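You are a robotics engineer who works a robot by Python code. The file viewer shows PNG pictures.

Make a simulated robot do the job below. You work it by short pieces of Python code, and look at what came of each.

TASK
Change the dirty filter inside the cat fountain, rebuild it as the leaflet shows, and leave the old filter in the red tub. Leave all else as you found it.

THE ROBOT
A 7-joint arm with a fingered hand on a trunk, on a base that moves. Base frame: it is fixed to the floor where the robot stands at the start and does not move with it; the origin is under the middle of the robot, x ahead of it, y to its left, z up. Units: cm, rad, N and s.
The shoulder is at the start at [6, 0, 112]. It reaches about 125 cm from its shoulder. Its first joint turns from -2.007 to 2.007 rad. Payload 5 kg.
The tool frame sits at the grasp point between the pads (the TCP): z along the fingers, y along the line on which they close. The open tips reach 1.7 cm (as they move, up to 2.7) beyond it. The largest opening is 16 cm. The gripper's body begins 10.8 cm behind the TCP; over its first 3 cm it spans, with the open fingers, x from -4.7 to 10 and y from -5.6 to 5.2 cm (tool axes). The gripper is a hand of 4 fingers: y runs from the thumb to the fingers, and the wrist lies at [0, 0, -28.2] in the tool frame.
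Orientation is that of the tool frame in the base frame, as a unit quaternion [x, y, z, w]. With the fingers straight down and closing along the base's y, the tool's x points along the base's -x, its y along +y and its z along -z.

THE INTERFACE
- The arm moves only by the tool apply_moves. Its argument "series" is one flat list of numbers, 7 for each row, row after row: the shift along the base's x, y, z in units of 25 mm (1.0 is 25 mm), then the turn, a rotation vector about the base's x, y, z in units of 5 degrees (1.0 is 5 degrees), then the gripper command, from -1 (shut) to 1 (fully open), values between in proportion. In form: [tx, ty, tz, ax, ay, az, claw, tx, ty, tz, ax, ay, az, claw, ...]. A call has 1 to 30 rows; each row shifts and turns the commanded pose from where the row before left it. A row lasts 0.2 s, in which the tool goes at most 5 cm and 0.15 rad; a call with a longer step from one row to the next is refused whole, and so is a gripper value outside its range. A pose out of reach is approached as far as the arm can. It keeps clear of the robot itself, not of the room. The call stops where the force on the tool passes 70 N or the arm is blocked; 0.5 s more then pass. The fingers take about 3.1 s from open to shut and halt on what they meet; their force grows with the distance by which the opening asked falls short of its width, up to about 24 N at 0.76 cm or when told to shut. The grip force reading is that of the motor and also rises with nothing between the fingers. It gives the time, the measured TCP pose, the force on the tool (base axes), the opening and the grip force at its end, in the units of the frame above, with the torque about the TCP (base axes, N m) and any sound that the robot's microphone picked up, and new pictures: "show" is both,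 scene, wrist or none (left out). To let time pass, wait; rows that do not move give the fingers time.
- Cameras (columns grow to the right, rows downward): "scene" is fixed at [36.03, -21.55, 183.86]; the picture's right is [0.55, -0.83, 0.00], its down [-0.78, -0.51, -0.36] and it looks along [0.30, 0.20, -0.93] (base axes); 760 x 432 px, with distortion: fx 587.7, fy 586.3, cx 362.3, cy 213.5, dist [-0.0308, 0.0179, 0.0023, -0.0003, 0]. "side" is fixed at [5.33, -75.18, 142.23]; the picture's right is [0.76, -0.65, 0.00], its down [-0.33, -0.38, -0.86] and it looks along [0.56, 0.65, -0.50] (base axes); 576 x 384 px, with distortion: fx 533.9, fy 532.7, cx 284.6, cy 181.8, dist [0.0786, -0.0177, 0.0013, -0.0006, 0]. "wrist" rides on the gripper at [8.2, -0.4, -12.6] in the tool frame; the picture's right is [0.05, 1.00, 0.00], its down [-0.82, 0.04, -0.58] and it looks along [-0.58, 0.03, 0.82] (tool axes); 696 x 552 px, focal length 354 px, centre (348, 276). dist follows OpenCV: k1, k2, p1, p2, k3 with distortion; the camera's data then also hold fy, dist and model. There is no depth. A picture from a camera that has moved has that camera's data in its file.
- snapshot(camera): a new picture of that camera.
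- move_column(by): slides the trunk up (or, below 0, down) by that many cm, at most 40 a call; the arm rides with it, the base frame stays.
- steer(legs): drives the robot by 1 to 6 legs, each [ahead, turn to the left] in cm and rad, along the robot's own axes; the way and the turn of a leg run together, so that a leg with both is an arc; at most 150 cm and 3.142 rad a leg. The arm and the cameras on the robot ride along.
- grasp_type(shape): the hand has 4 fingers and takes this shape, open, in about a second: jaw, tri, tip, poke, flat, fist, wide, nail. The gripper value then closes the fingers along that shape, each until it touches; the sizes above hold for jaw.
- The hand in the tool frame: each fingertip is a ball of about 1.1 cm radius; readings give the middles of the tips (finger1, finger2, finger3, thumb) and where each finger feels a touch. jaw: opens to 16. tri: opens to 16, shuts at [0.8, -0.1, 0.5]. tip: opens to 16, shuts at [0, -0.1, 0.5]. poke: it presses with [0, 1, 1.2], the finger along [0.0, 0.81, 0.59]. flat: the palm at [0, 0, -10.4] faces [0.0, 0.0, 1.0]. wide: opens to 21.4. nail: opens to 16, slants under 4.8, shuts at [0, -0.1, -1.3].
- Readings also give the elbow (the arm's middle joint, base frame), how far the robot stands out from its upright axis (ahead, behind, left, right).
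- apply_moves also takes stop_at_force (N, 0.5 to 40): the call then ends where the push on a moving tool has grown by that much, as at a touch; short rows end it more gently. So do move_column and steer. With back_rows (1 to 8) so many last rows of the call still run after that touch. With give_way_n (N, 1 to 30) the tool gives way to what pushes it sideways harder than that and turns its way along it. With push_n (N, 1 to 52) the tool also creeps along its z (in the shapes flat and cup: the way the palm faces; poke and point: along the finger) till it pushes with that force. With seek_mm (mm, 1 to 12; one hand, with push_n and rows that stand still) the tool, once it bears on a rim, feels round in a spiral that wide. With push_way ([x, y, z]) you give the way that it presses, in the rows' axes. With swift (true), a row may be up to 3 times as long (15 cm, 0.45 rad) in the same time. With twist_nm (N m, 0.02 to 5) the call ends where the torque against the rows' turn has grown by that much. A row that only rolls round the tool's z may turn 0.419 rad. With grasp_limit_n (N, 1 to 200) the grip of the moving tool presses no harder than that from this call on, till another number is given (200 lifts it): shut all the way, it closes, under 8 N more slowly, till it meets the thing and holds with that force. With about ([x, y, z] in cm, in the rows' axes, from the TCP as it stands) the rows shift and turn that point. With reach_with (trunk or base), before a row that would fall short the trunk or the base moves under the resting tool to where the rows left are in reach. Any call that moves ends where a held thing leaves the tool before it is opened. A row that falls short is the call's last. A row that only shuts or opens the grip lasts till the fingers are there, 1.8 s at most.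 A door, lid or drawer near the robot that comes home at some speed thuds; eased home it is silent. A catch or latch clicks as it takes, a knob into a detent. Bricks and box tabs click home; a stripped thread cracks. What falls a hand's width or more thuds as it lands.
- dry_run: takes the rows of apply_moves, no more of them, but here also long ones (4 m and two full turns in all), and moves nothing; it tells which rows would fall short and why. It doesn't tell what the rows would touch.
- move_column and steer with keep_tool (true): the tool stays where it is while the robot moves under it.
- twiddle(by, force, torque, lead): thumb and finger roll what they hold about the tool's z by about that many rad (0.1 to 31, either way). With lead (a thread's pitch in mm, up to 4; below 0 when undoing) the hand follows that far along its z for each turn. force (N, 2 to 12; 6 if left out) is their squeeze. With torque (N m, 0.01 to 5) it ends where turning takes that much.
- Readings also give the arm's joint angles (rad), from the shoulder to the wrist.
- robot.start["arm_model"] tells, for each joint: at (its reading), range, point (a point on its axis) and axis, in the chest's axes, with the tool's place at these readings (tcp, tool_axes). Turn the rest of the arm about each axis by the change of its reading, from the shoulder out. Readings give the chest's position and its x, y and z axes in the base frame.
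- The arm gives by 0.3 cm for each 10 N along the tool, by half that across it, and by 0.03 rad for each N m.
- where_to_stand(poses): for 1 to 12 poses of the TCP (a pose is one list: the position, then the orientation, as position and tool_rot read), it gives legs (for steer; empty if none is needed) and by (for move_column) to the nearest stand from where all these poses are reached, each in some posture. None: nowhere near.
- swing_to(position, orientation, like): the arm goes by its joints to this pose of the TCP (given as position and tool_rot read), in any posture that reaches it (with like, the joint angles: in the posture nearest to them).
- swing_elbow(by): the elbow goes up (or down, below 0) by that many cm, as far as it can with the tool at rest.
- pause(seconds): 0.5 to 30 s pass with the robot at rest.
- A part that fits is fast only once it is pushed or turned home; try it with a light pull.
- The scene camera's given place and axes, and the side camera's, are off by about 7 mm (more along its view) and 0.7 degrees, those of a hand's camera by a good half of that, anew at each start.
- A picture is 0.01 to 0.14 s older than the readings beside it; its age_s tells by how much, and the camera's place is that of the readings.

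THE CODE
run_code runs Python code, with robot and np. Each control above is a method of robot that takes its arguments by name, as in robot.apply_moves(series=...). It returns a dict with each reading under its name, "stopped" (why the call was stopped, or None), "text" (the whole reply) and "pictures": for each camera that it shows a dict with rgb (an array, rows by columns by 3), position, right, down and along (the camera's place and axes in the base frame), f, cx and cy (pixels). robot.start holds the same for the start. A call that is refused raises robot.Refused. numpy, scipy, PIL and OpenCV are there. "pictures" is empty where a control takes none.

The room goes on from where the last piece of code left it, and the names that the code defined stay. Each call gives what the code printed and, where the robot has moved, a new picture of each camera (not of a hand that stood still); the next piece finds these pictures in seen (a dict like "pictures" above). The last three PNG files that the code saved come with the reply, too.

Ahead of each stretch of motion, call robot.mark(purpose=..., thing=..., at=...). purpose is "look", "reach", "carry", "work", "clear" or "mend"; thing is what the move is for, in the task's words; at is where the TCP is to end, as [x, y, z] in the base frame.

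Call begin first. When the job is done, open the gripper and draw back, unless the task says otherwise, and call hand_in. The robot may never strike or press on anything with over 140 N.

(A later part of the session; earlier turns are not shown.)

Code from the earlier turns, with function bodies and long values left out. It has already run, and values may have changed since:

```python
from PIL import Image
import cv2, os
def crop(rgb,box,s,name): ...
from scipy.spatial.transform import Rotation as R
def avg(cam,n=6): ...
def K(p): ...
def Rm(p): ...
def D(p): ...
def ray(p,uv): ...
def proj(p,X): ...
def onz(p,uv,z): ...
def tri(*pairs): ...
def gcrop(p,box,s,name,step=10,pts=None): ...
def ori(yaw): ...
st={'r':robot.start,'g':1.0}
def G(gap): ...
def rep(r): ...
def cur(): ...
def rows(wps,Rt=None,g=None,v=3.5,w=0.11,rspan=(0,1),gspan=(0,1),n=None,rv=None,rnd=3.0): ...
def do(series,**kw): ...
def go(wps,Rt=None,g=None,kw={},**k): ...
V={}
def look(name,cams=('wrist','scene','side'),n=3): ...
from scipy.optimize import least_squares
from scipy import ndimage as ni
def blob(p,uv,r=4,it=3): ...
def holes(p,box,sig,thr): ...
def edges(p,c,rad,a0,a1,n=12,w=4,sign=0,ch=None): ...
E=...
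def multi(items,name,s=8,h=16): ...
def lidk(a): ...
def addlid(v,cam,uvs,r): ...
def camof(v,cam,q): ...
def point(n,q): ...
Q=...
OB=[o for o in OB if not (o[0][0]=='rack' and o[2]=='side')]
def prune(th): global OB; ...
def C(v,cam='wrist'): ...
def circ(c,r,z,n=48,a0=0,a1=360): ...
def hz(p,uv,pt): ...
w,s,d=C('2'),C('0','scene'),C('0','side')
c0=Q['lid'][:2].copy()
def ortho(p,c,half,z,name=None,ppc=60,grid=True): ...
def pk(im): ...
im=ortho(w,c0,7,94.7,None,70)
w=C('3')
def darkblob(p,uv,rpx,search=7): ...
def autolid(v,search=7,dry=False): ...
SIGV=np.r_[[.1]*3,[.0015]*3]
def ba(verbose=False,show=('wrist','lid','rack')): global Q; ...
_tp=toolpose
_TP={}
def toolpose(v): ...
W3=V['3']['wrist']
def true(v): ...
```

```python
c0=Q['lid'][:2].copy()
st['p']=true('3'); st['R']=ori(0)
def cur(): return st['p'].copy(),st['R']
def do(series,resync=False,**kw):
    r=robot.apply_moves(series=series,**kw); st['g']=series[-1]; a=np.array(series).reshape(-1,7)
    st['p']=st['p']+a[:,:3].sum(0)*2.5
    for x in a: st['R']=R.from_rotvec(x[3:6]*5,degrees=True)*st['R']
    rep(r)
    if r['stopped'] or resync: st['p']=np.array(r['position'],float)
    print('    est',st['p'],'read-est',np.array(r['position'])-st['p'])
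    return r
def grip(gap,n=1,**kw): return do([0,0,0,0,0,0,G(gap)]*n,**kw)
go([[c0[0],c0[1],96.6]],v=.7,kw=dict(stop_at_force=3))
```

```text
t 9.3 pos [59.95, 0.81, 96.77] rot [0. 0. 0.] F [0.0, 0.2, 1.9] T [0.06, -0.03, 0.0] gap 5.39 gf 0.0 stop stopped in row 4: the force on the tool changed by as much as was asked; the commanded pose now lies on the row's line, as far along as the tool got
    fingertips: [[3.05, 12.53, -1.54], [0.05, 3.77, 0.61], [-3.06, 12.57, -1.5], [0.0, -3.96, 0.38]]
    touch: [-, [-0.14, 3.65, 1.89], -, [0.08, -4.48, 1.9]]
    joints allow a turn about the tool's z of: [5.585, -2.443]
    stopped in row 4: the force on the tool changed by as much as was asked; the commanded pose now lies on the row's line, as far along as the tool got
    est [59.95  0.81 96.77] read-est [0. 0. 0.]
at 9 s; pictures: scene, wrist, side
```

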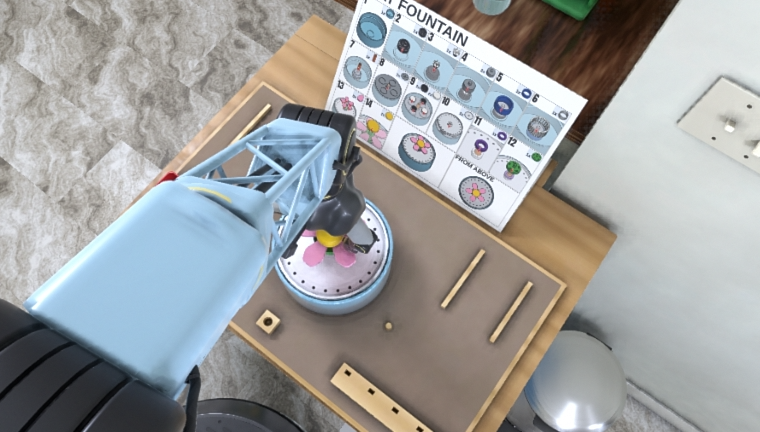

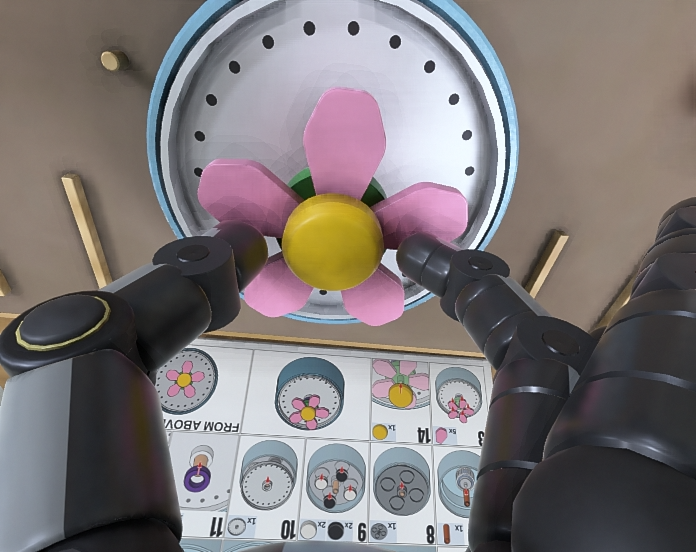

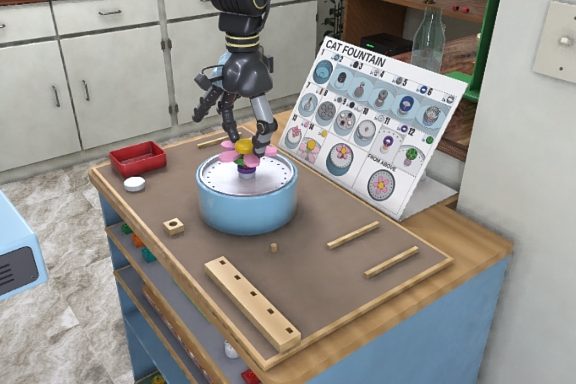

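```python
def localise(v,search=7):
    # pose of the tool in one picture from the lid's holes, all else held fixed
    Q['v'+v]=np.zeros(6); ob=autolid(v,search,dry=True)
    if len(ob)<4: print('too few'); return toolpose(v)[0]
    Xs=[point(o[0],Q) for o in ob]; U=np.array([o[3] for o in ob])
    def f(e):
        q=dict(Q); q['v'+v]=e; return np.r_[(proj(camof(v,'wrist',q),Xs)-U).ravel()/.3,e/SIGV]
    Q['v'+v]=least_squares(f,np.zeros(6),x_scale=SIGV).x; return true(v)
look('4',('wrist',)); st['p']=localise('4'); print(st['p'],Q['v4'])
do([(c0[0]-st['p'][0])/2.5,(c0[1]-st['p'][1])/2.5,.1/2.5,0,0,0,G(4.9), 0,0,0,0,0,0,G(3.0), 0,0,0,0,0,0,G(3.0),0,0,0,0,0,0,G(3.0)],grasp_limit_n=14)
look('5'); print(localise('5'))
gcrop(V['5']['wrist'],(200,120,500,350),5,'a.png',20)
```

```text
4 11 holes, shift [0.41 1.3 ]
[59.97  0.78 96.69] [-0.05 -0.03 -0.    0.    0.   -0.  ]
t 10.9 pos [60.04, 0.75, 96.75] rot [0. 0. 0.] F [-0.2, 1.0, 3.6] T [0.01, 0.02, 0.05] gap 3.94 gf 5.2 stop None
    mean force: [-0.21, 0.86, 2.88]
    fingertips: [[3.09, 11.2, -0.52], [-0.04, 2.86, 0.6], [-2.98, 11.34, -0.44], [-0.05, -3.07, 0.41]]
    touch: [-, [-0.07, 2.11, 0.95], -, [0.15, -2.25, 1.0]]
    joints allow a turn about the tool's z of: [5.585, -2.443]
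    heard: pop
    est [59.9   0.71 96.79] read-est [ 0.14  0.04 -0.04]
5 11 holes, shift [0.57 1.36]
[59.91  0.72 96.8 ]
at 11 s; pictures: scene, wrist, side, a.png
```

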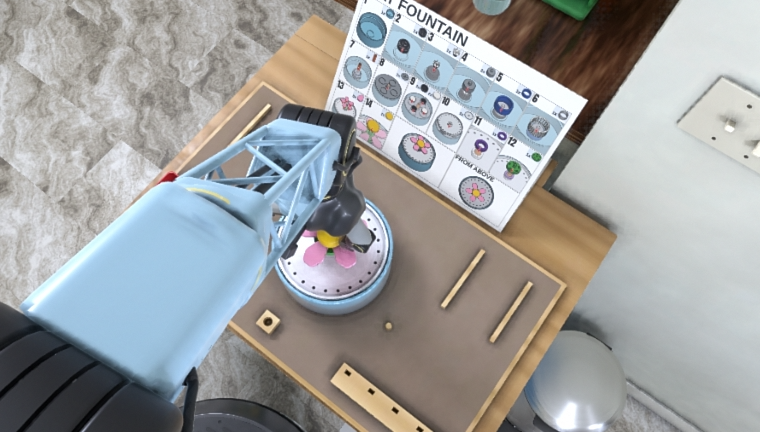

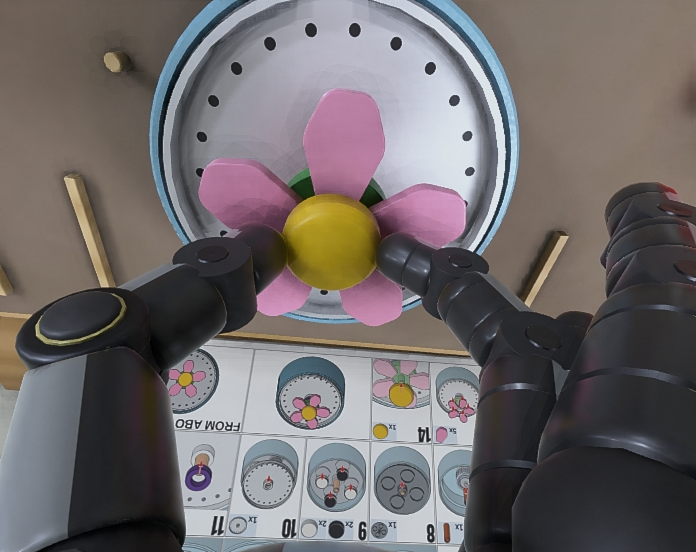

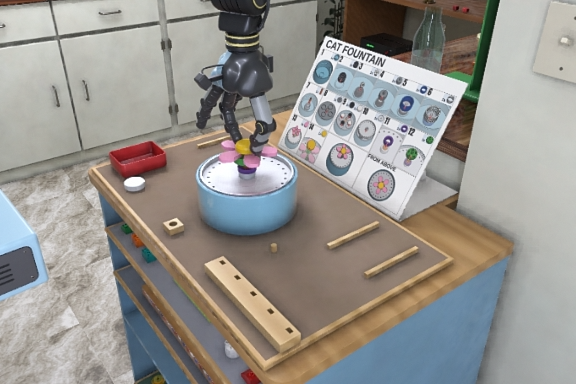

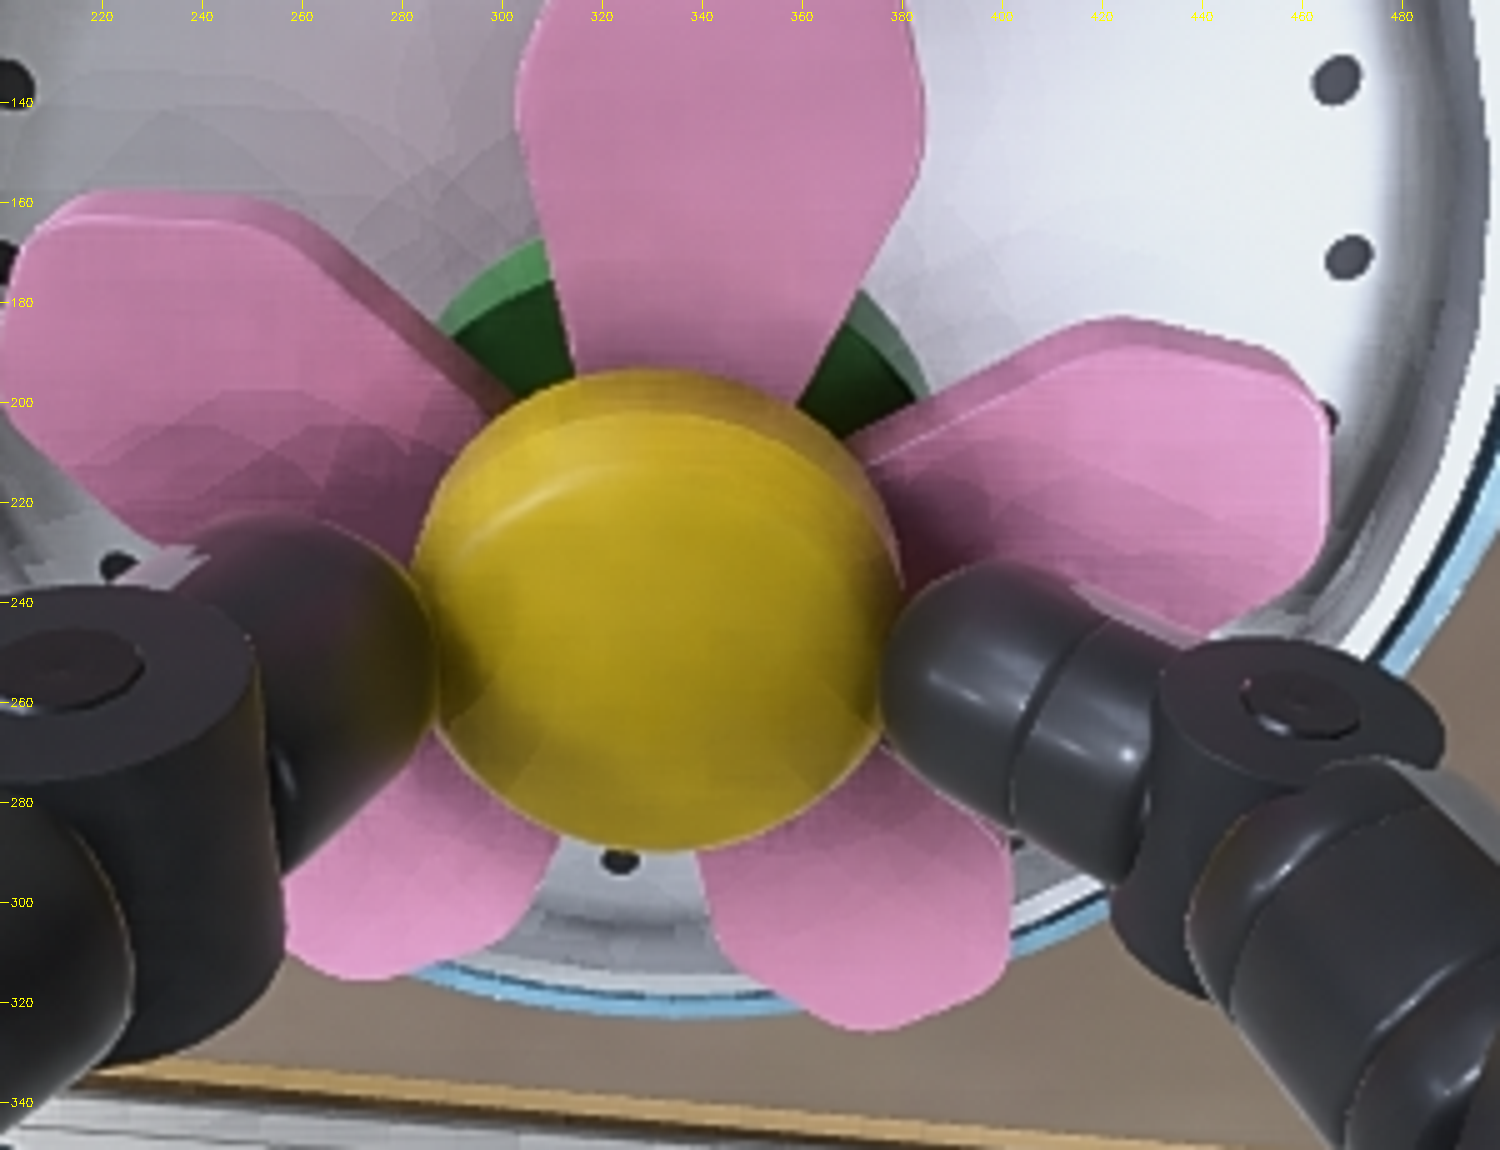

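```python
a=ortho(C('4'),c0,7,94.85,None,60); b=ortho(C('5'),c0,7,94.85,None,60); a3=ortho(C('3'),c0,7,94.85,None,60)
g=lambda x:x[...,1]
Image.fromarray(np.hstack([np.stack([g(a3),g(a),g(a)],-1),np.stack([g(a),g(b),g(b)],-1)])).save('a.png')
gcrop(V['5']['side'],(205,105,290,185),12,'b.png',10)
print(st['r']['text'])
```

```text
t: 10.9
position: [60.04, 0.75, 96.75]
tool_rot: [0.0, 1.0, 0.0, 0.0]
wrist_force: [-0.2, 1.0, 3.6]
mean force: [-0.21, 0.86, 2.88]
torque: [0.01, 0.02, 0.05]
finger_gap: 3.94
grasp_force: 5.2
shape: tip
fingertips: [[3.09, 11.2, -0.52], [-0.04, 2.86, 0.6], [-2.98, 11.34, -0.44], [-0.05, -3.07, 0.41]]
touch: [-, [-0.07, 2.11, 0.95], -, [0.15, -2.25, 1.0]]
joint angles: [0.513, 0.41, 0.625, 2.098, -0.354, 0.737, -1.232]
elbow: [27.47, -9.3, 156.71]
joints allow a turn about the tool's z of: [5.585, -2.443]
trunk travel left (down, up): [-47.5, 51.5]
robot x, y, heading: [-0.17, -0.44, -0.0]
stands out: [66.5, 31.0, 35.0, 35.0]
chest position: [-0.13, 0.09, 111.92]
chest axes: [[1.0, 0.0, 0.0], [0.0, 1.0, -0.0001], [0.0, 0.0001, 1.0]]
heard: pop
at 11 s; pictures: a.png, b.png
```

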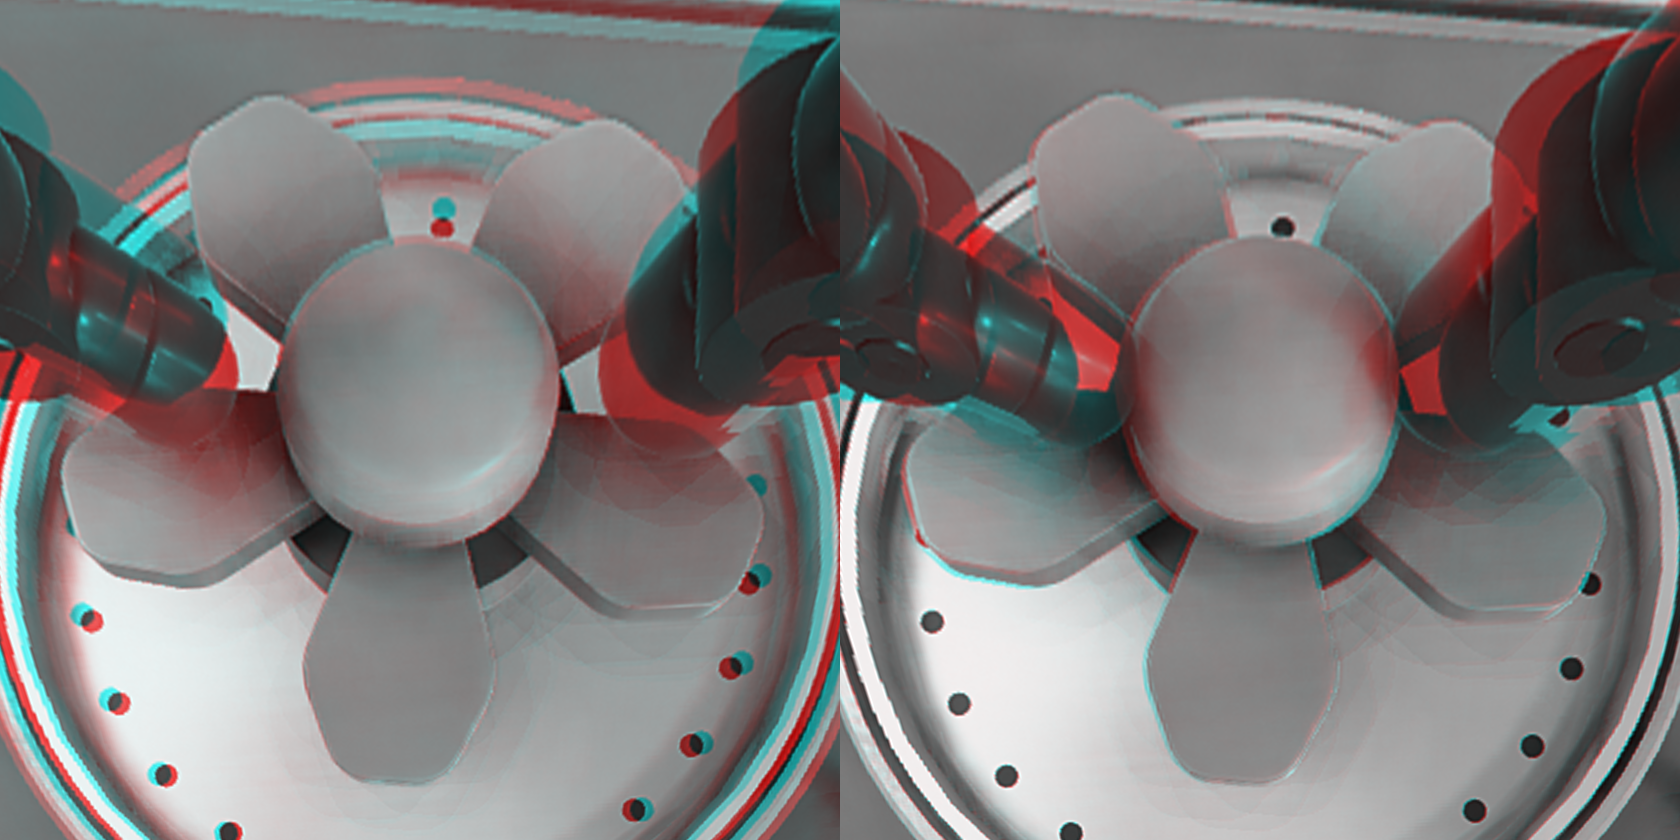

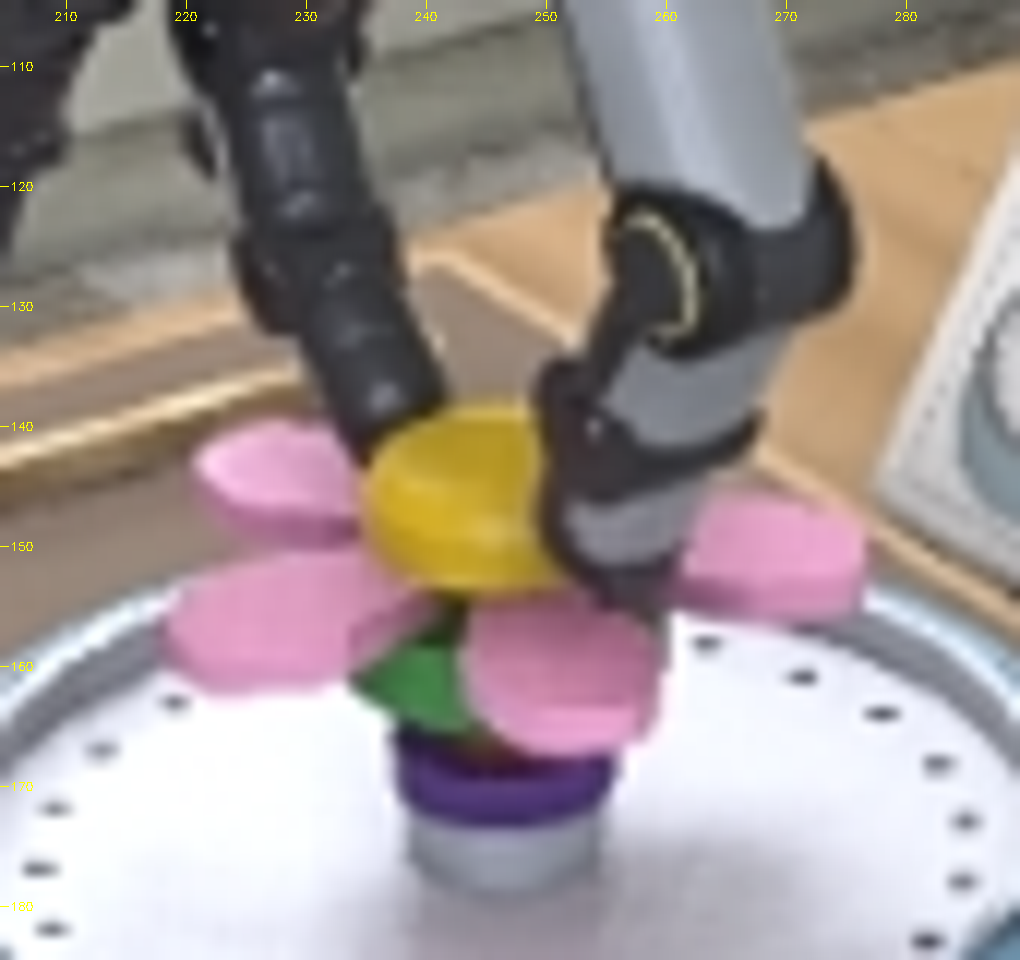

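```python
robot.mark(purpose='work',thing='yellow cap of the cat fountain',at=[59.9,0.7,97.6])
go([[c0[0],c0[1],97.6]],n=4,kw=dict(stop_at_force=15))
look('6'); print(localise('6'))
gcrop(V['6']['wrist'],(200,120,500,350),5,'a.png',20)
gcrop(V['6']['side'],(205,105,290,185),12,'b.png',10)
```

```text
t 12.2 pos [59.92, 0.82, 97.43] rot [0. 0. 0.] F [0.1, 0.6, 2.2] T [0.0, -0.01, 0.03] gap 3.1 gf 5.1 stop None
    fingertips: [[2.98, 11.27, -0.45], [0.02, 2.27, 0.46], [-3.03, 11.3, -0.67], [0.0, -2.68, 0.31]]
    touch: [-, [-0.08, 1.8, 1.43], -, [0.11, -1.91, 1.12]]
    joints allow a turn about the tool's z of: [5.585, -2.443]
    est [59.9   0.71 97.6 ] read-est [ 0.02  0.11 -0.17]
6 14 holes, shift [-0.32 -0.6 ]
[59.91  0.82 97.5 ]
at 12 s; pictures: scene, wrist, side, a.png, b.png
```

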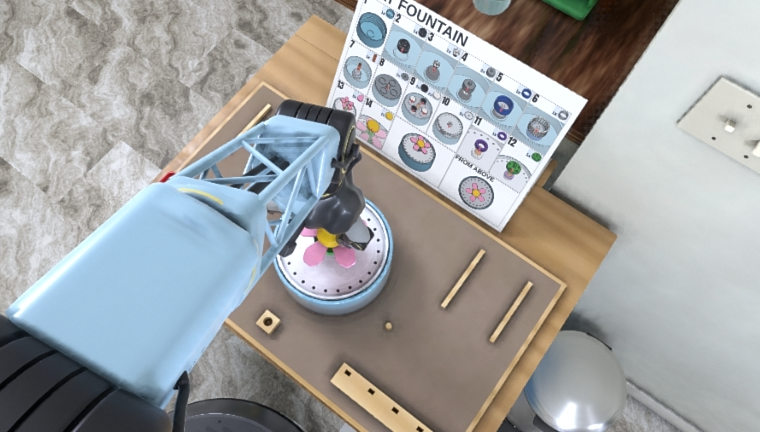

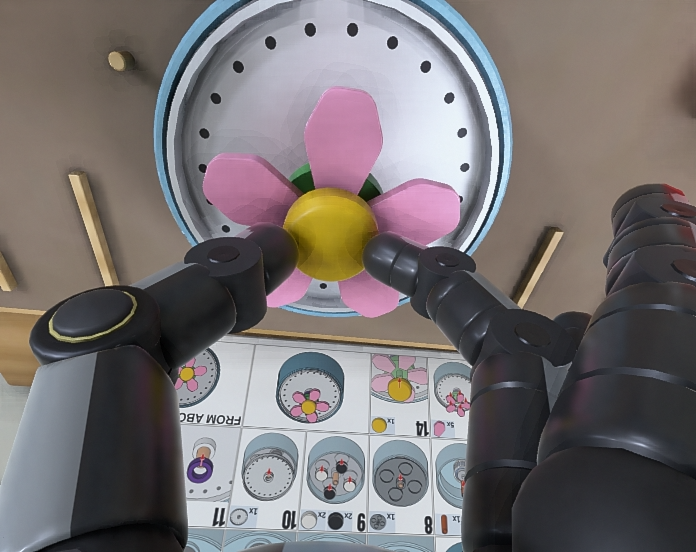

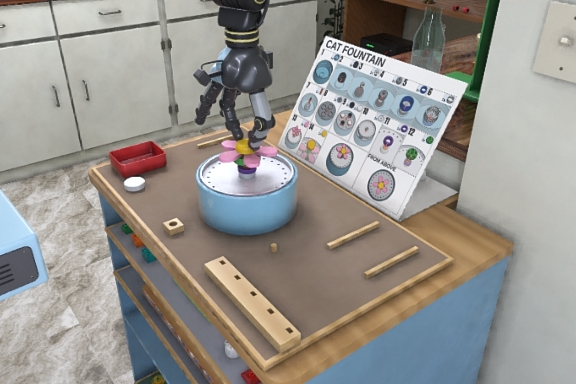

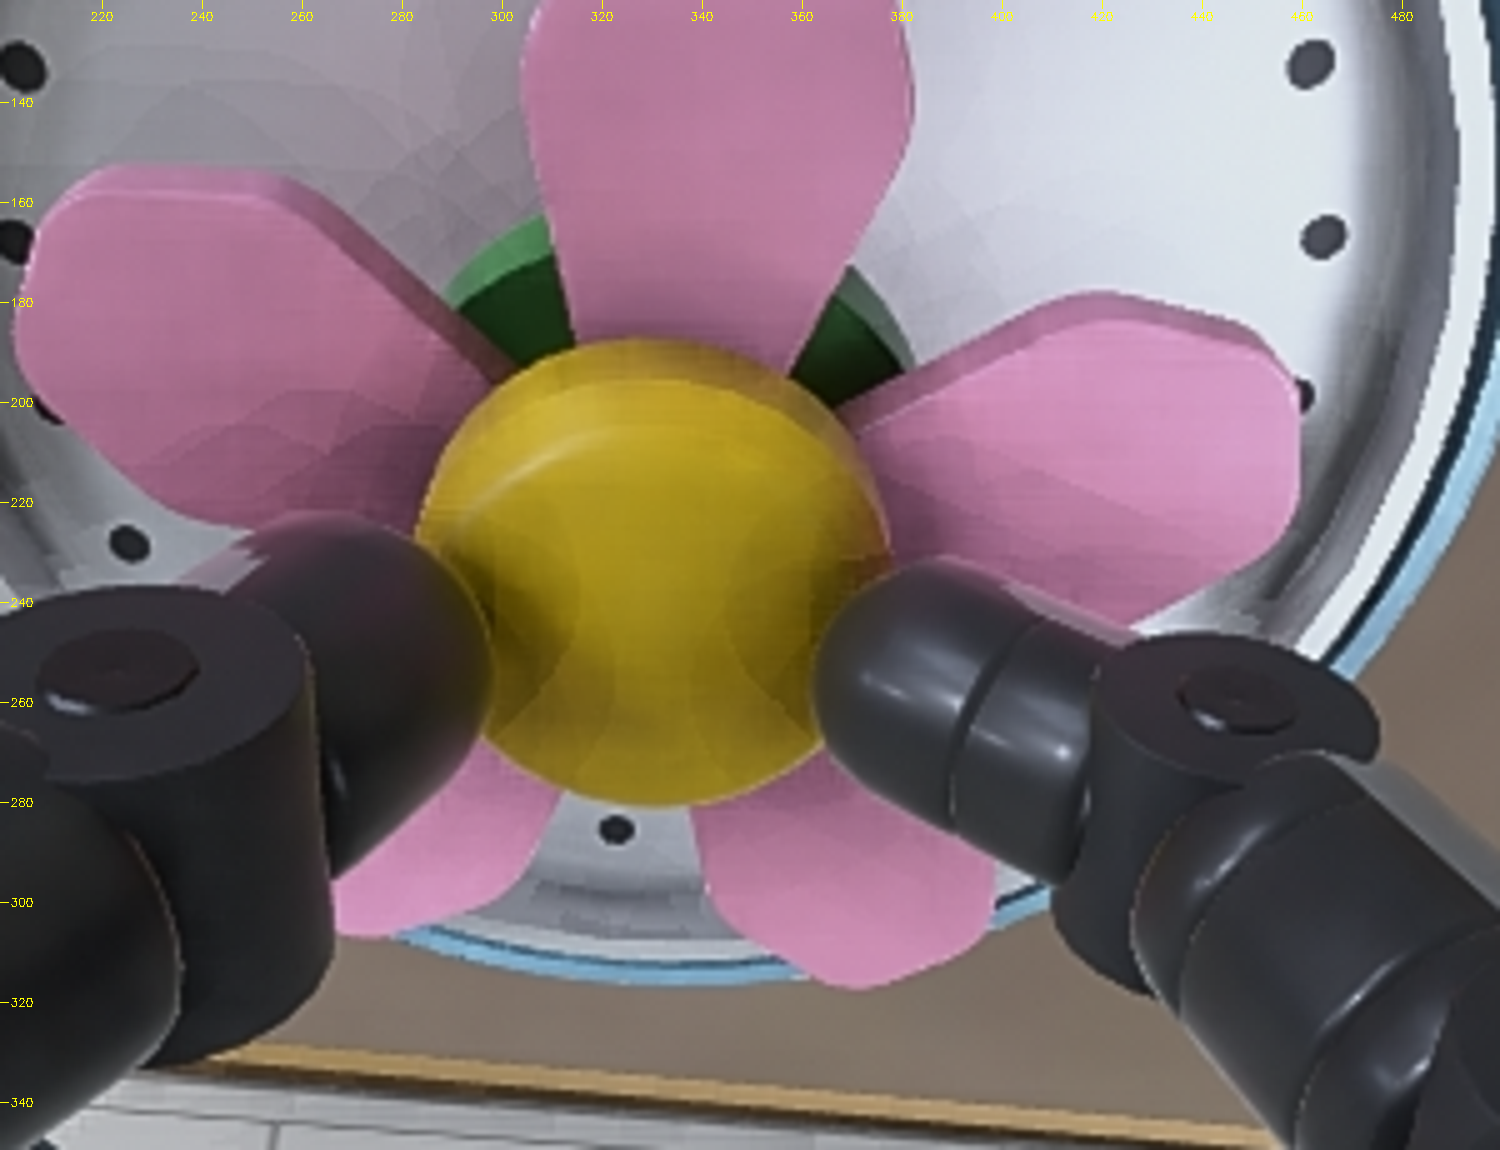

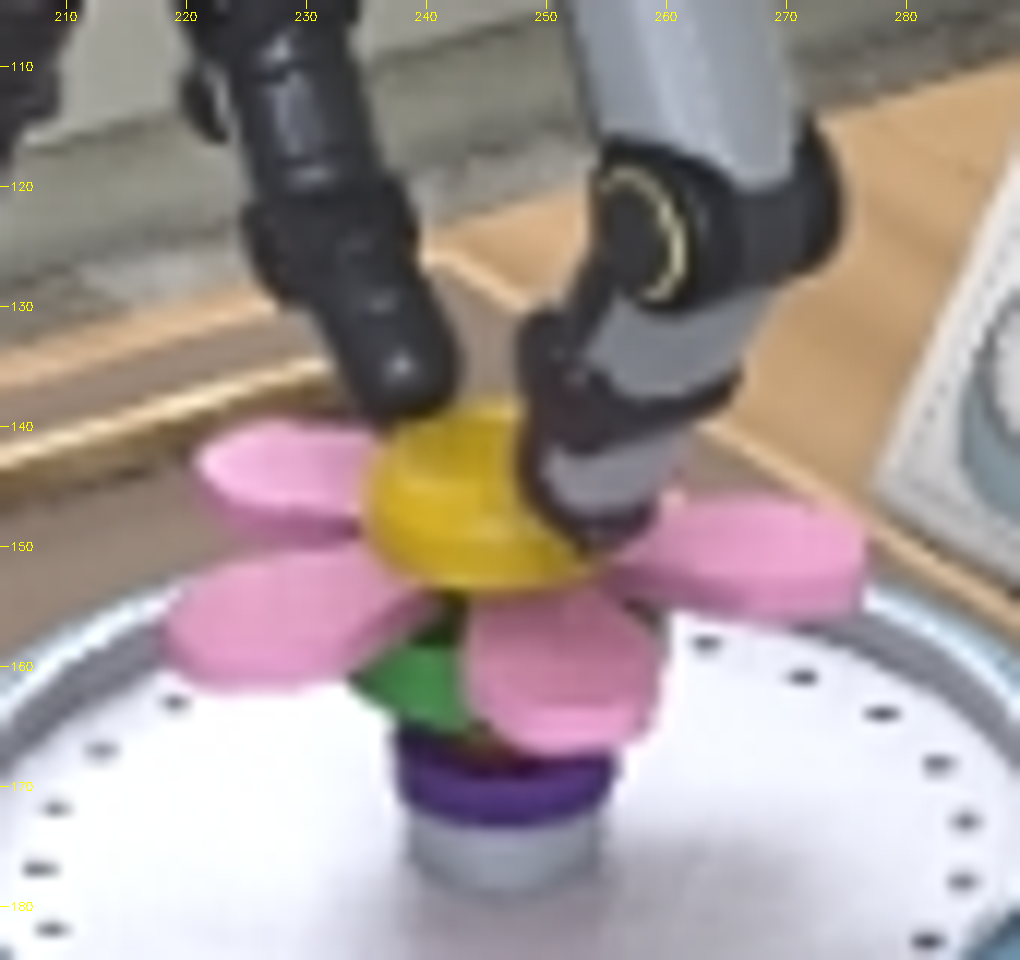

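```python
st['p']=true('6')
robot.mark(purpose='mend',thing='yellow cap of the cat fountain',at=[59.9,0.7,98.6])
go([[c0[0],c0[1],98.8]],g=G(4.6),n=3,gspan=(0,.4))
rep(robot.grasp_type(shape='nail')); st['g']=1
grip(4.8,1)
look('7'); print(localise('7'))
gcrop(V['7']['wrist'],(200,120,500,350),5,'a.png',20)
gcrop(V['7']['side'],(205,95,290,185),12,'b.png',10)
```

```text
t 13.3 pos [60.06, 0.57, 98.7] rot [0. 0. 0.] F [-0.2, -0.1, 0.7] T [-0.01, 0.01, -0.02] gap 4.55 gf 0.1 stop None
    fingertips: [[2.95, 12.35, -1.45], [-0.02, 3.34, 0.59], [-3.01, 11.99, -1.05], [-0.06, -3.5, 0.4]]
    joints allow a turn about the tool's z of: [5.585, -2.443]
    est [59.9   0.71 98.8 ] read-est [ 0.16 -0.14 -0.1 ]
t 14.2 pos [60.05, 0.58, 98.68] rot [0. 0. 0.] F [0.5, -0.2, -0.1] T [-0.01, 0.02, 0.03] gap 15.97 gf 0.1 stop None
    fingertips: [[2.96, 12.24, -1.3], [0.04, 8.91, 0.73], [-3.03, 12.34, -1.32], [0.01, -8.77, 0.6]]
t 17.3 pos [60.05, 0.58, 98.68] rot [0. 0. 0.] F [-0.3, 0.1, -0.1] T [0.02, -0.05, 0.0] gap 4.81 gf 0.1 stop None
    mean force: [0.04, 0.1, 0.16]
    fingertips: [[3.06, 12.53, -1.51], [-0.08, 3.32, -1.21], [-2.98, 11.78, -1.04], [-0.05, -3.7, -1.26]]
    joints allow a turn about the tool's z of: [5.585, -2.443]
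    est [59.9   0.71 98.8 ] read-est [ 0.15 -0.13 -0.12]
7 16 holes, shift [-1.13 -0.57]
[60.02  0.66 98.74]
at 17 s; pictures: scene, wrist, side, a.png, b.png
```

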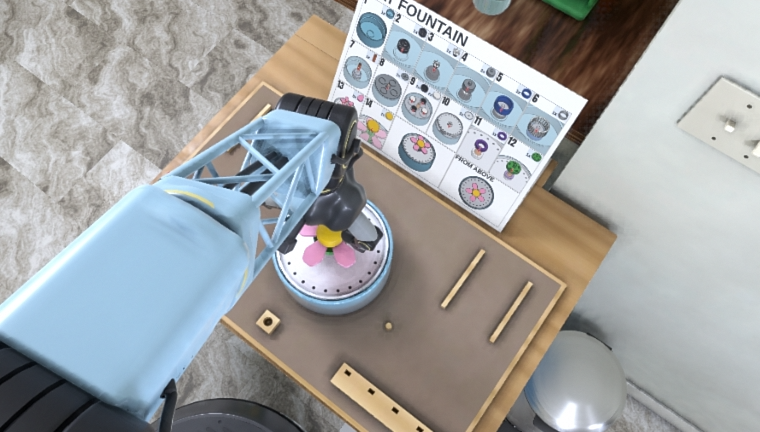

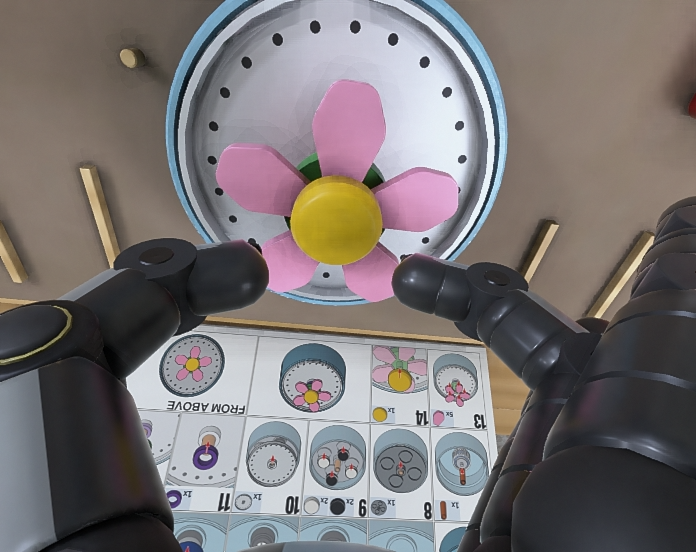

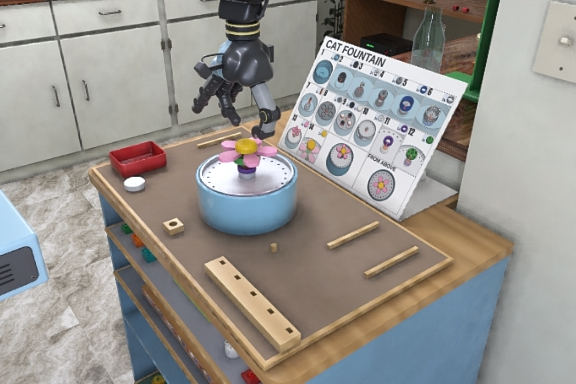

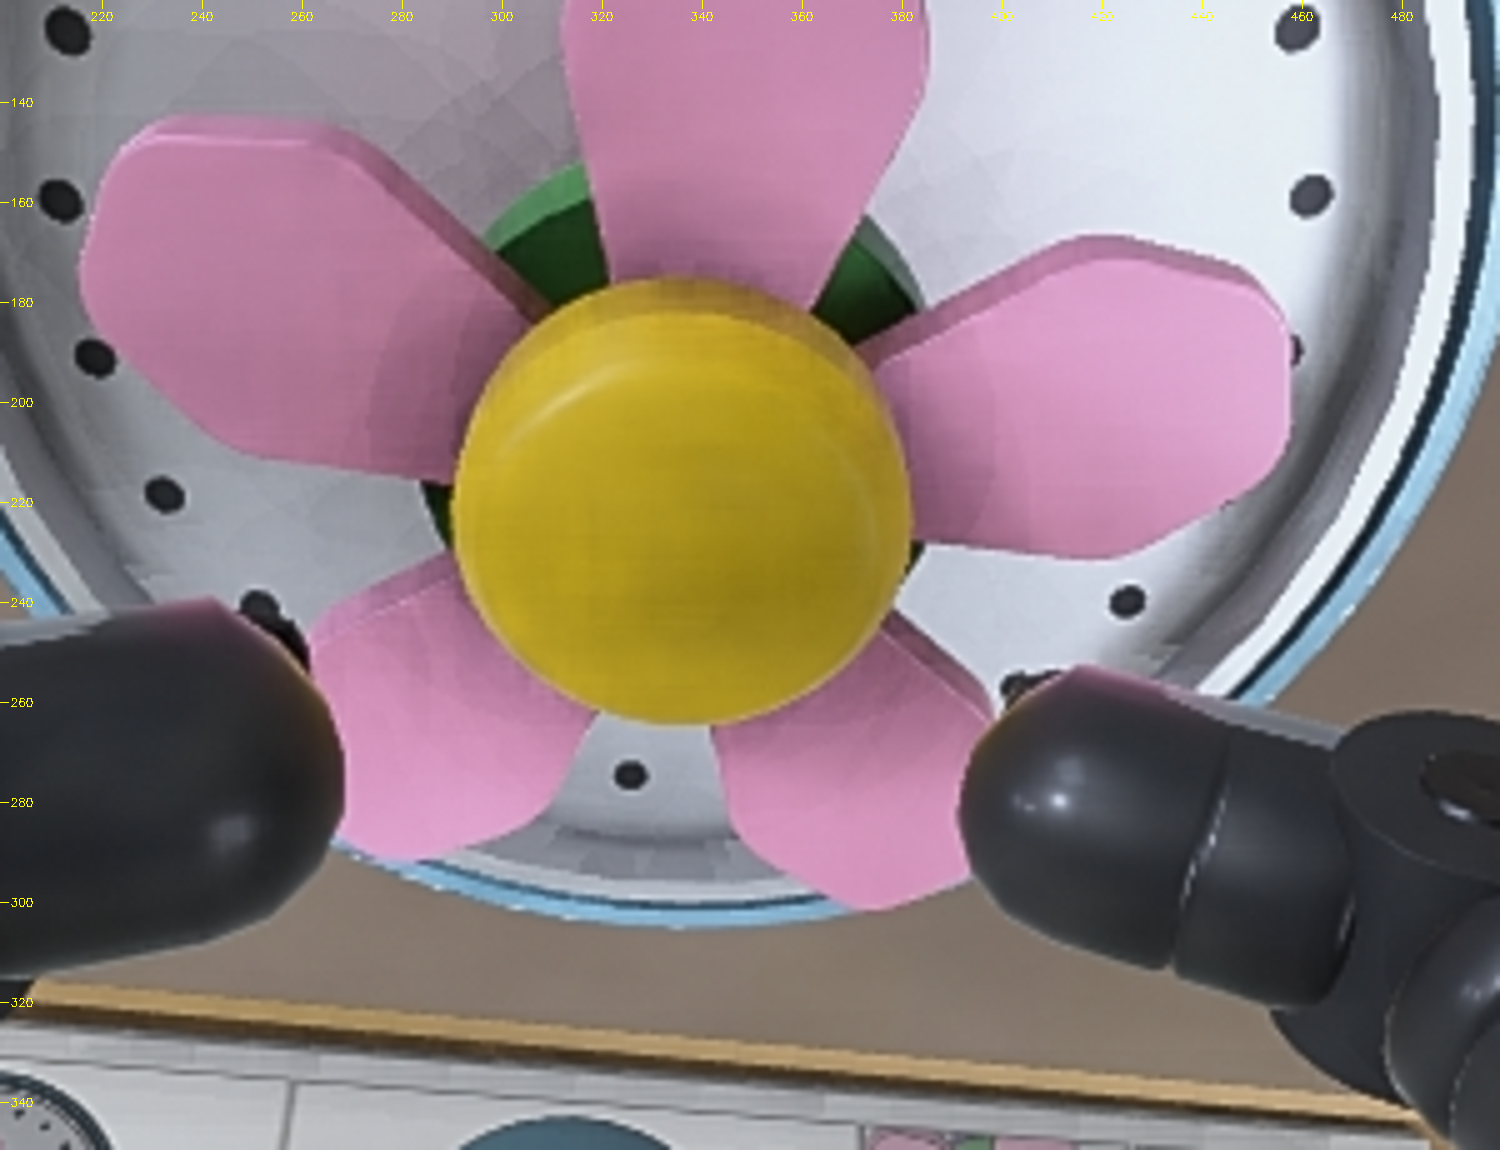

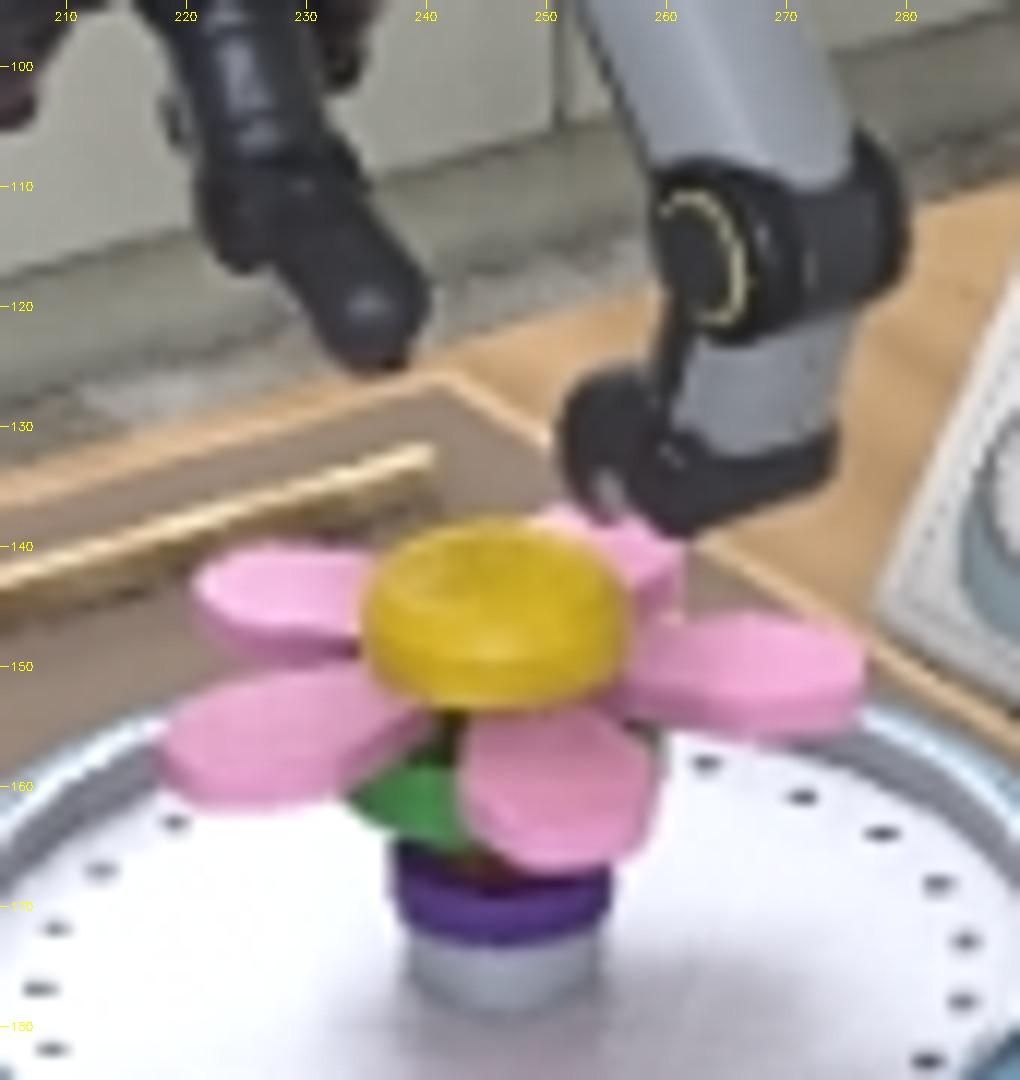

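```python
st['p']=true('7')
robot.mark(purpose='reach',thing='yellow cap of the cat fountain',at=[59.9,0.7,94.8])
go([[c0[0],c0[1],97.3],[c0[0],c0[1],94.3]],n=9,rnd=.5,kw=dict(stop_at_force=2.5))
look('8'); print(localise('8'))
gcrop(V['8']['wrist'],(200,150,500,380),5,'a.png',20)
gcrop(V['8']['side'],(205,105,290,185),12,'b.png',10)
```

```text
t 19.9 pos [59.97, 0.75, 94.76] rot [0.11 0.   0.  ] F [-1.9, -0.6, 1.6] T [0.06, -0.01, 0.01] gap 4.85 gf 0.1 stop stopped in row 9: the force on the tool changed by as much as was asked; the commanded pose now lies on the row's line, as far along as the tool got
    fingertips: [[3.06, 12.53, -1.51], [-0.08, 3.32, -1.21], [-2.98, 12.07, -1.22], [0.06, -3.63, -1.43]]
    touch: [-, [0.0, 2.74, -0.17], -, -]
    joints allow a turn about the tool's z of: [5.585, -2.443]
    stopped in row 9: the force on the tool changed by as much as was asked; the commanded pose now lies on the row's line, as far along as the tool got
    est [59.97  0.75 94.76] read-est [0. 0. 0.]
8 12 holes, shift [1.58 2.15]
[59.82  0.72 94.74]
at 20 s; pictures: scene, wrist, side, a.png, b.png
```

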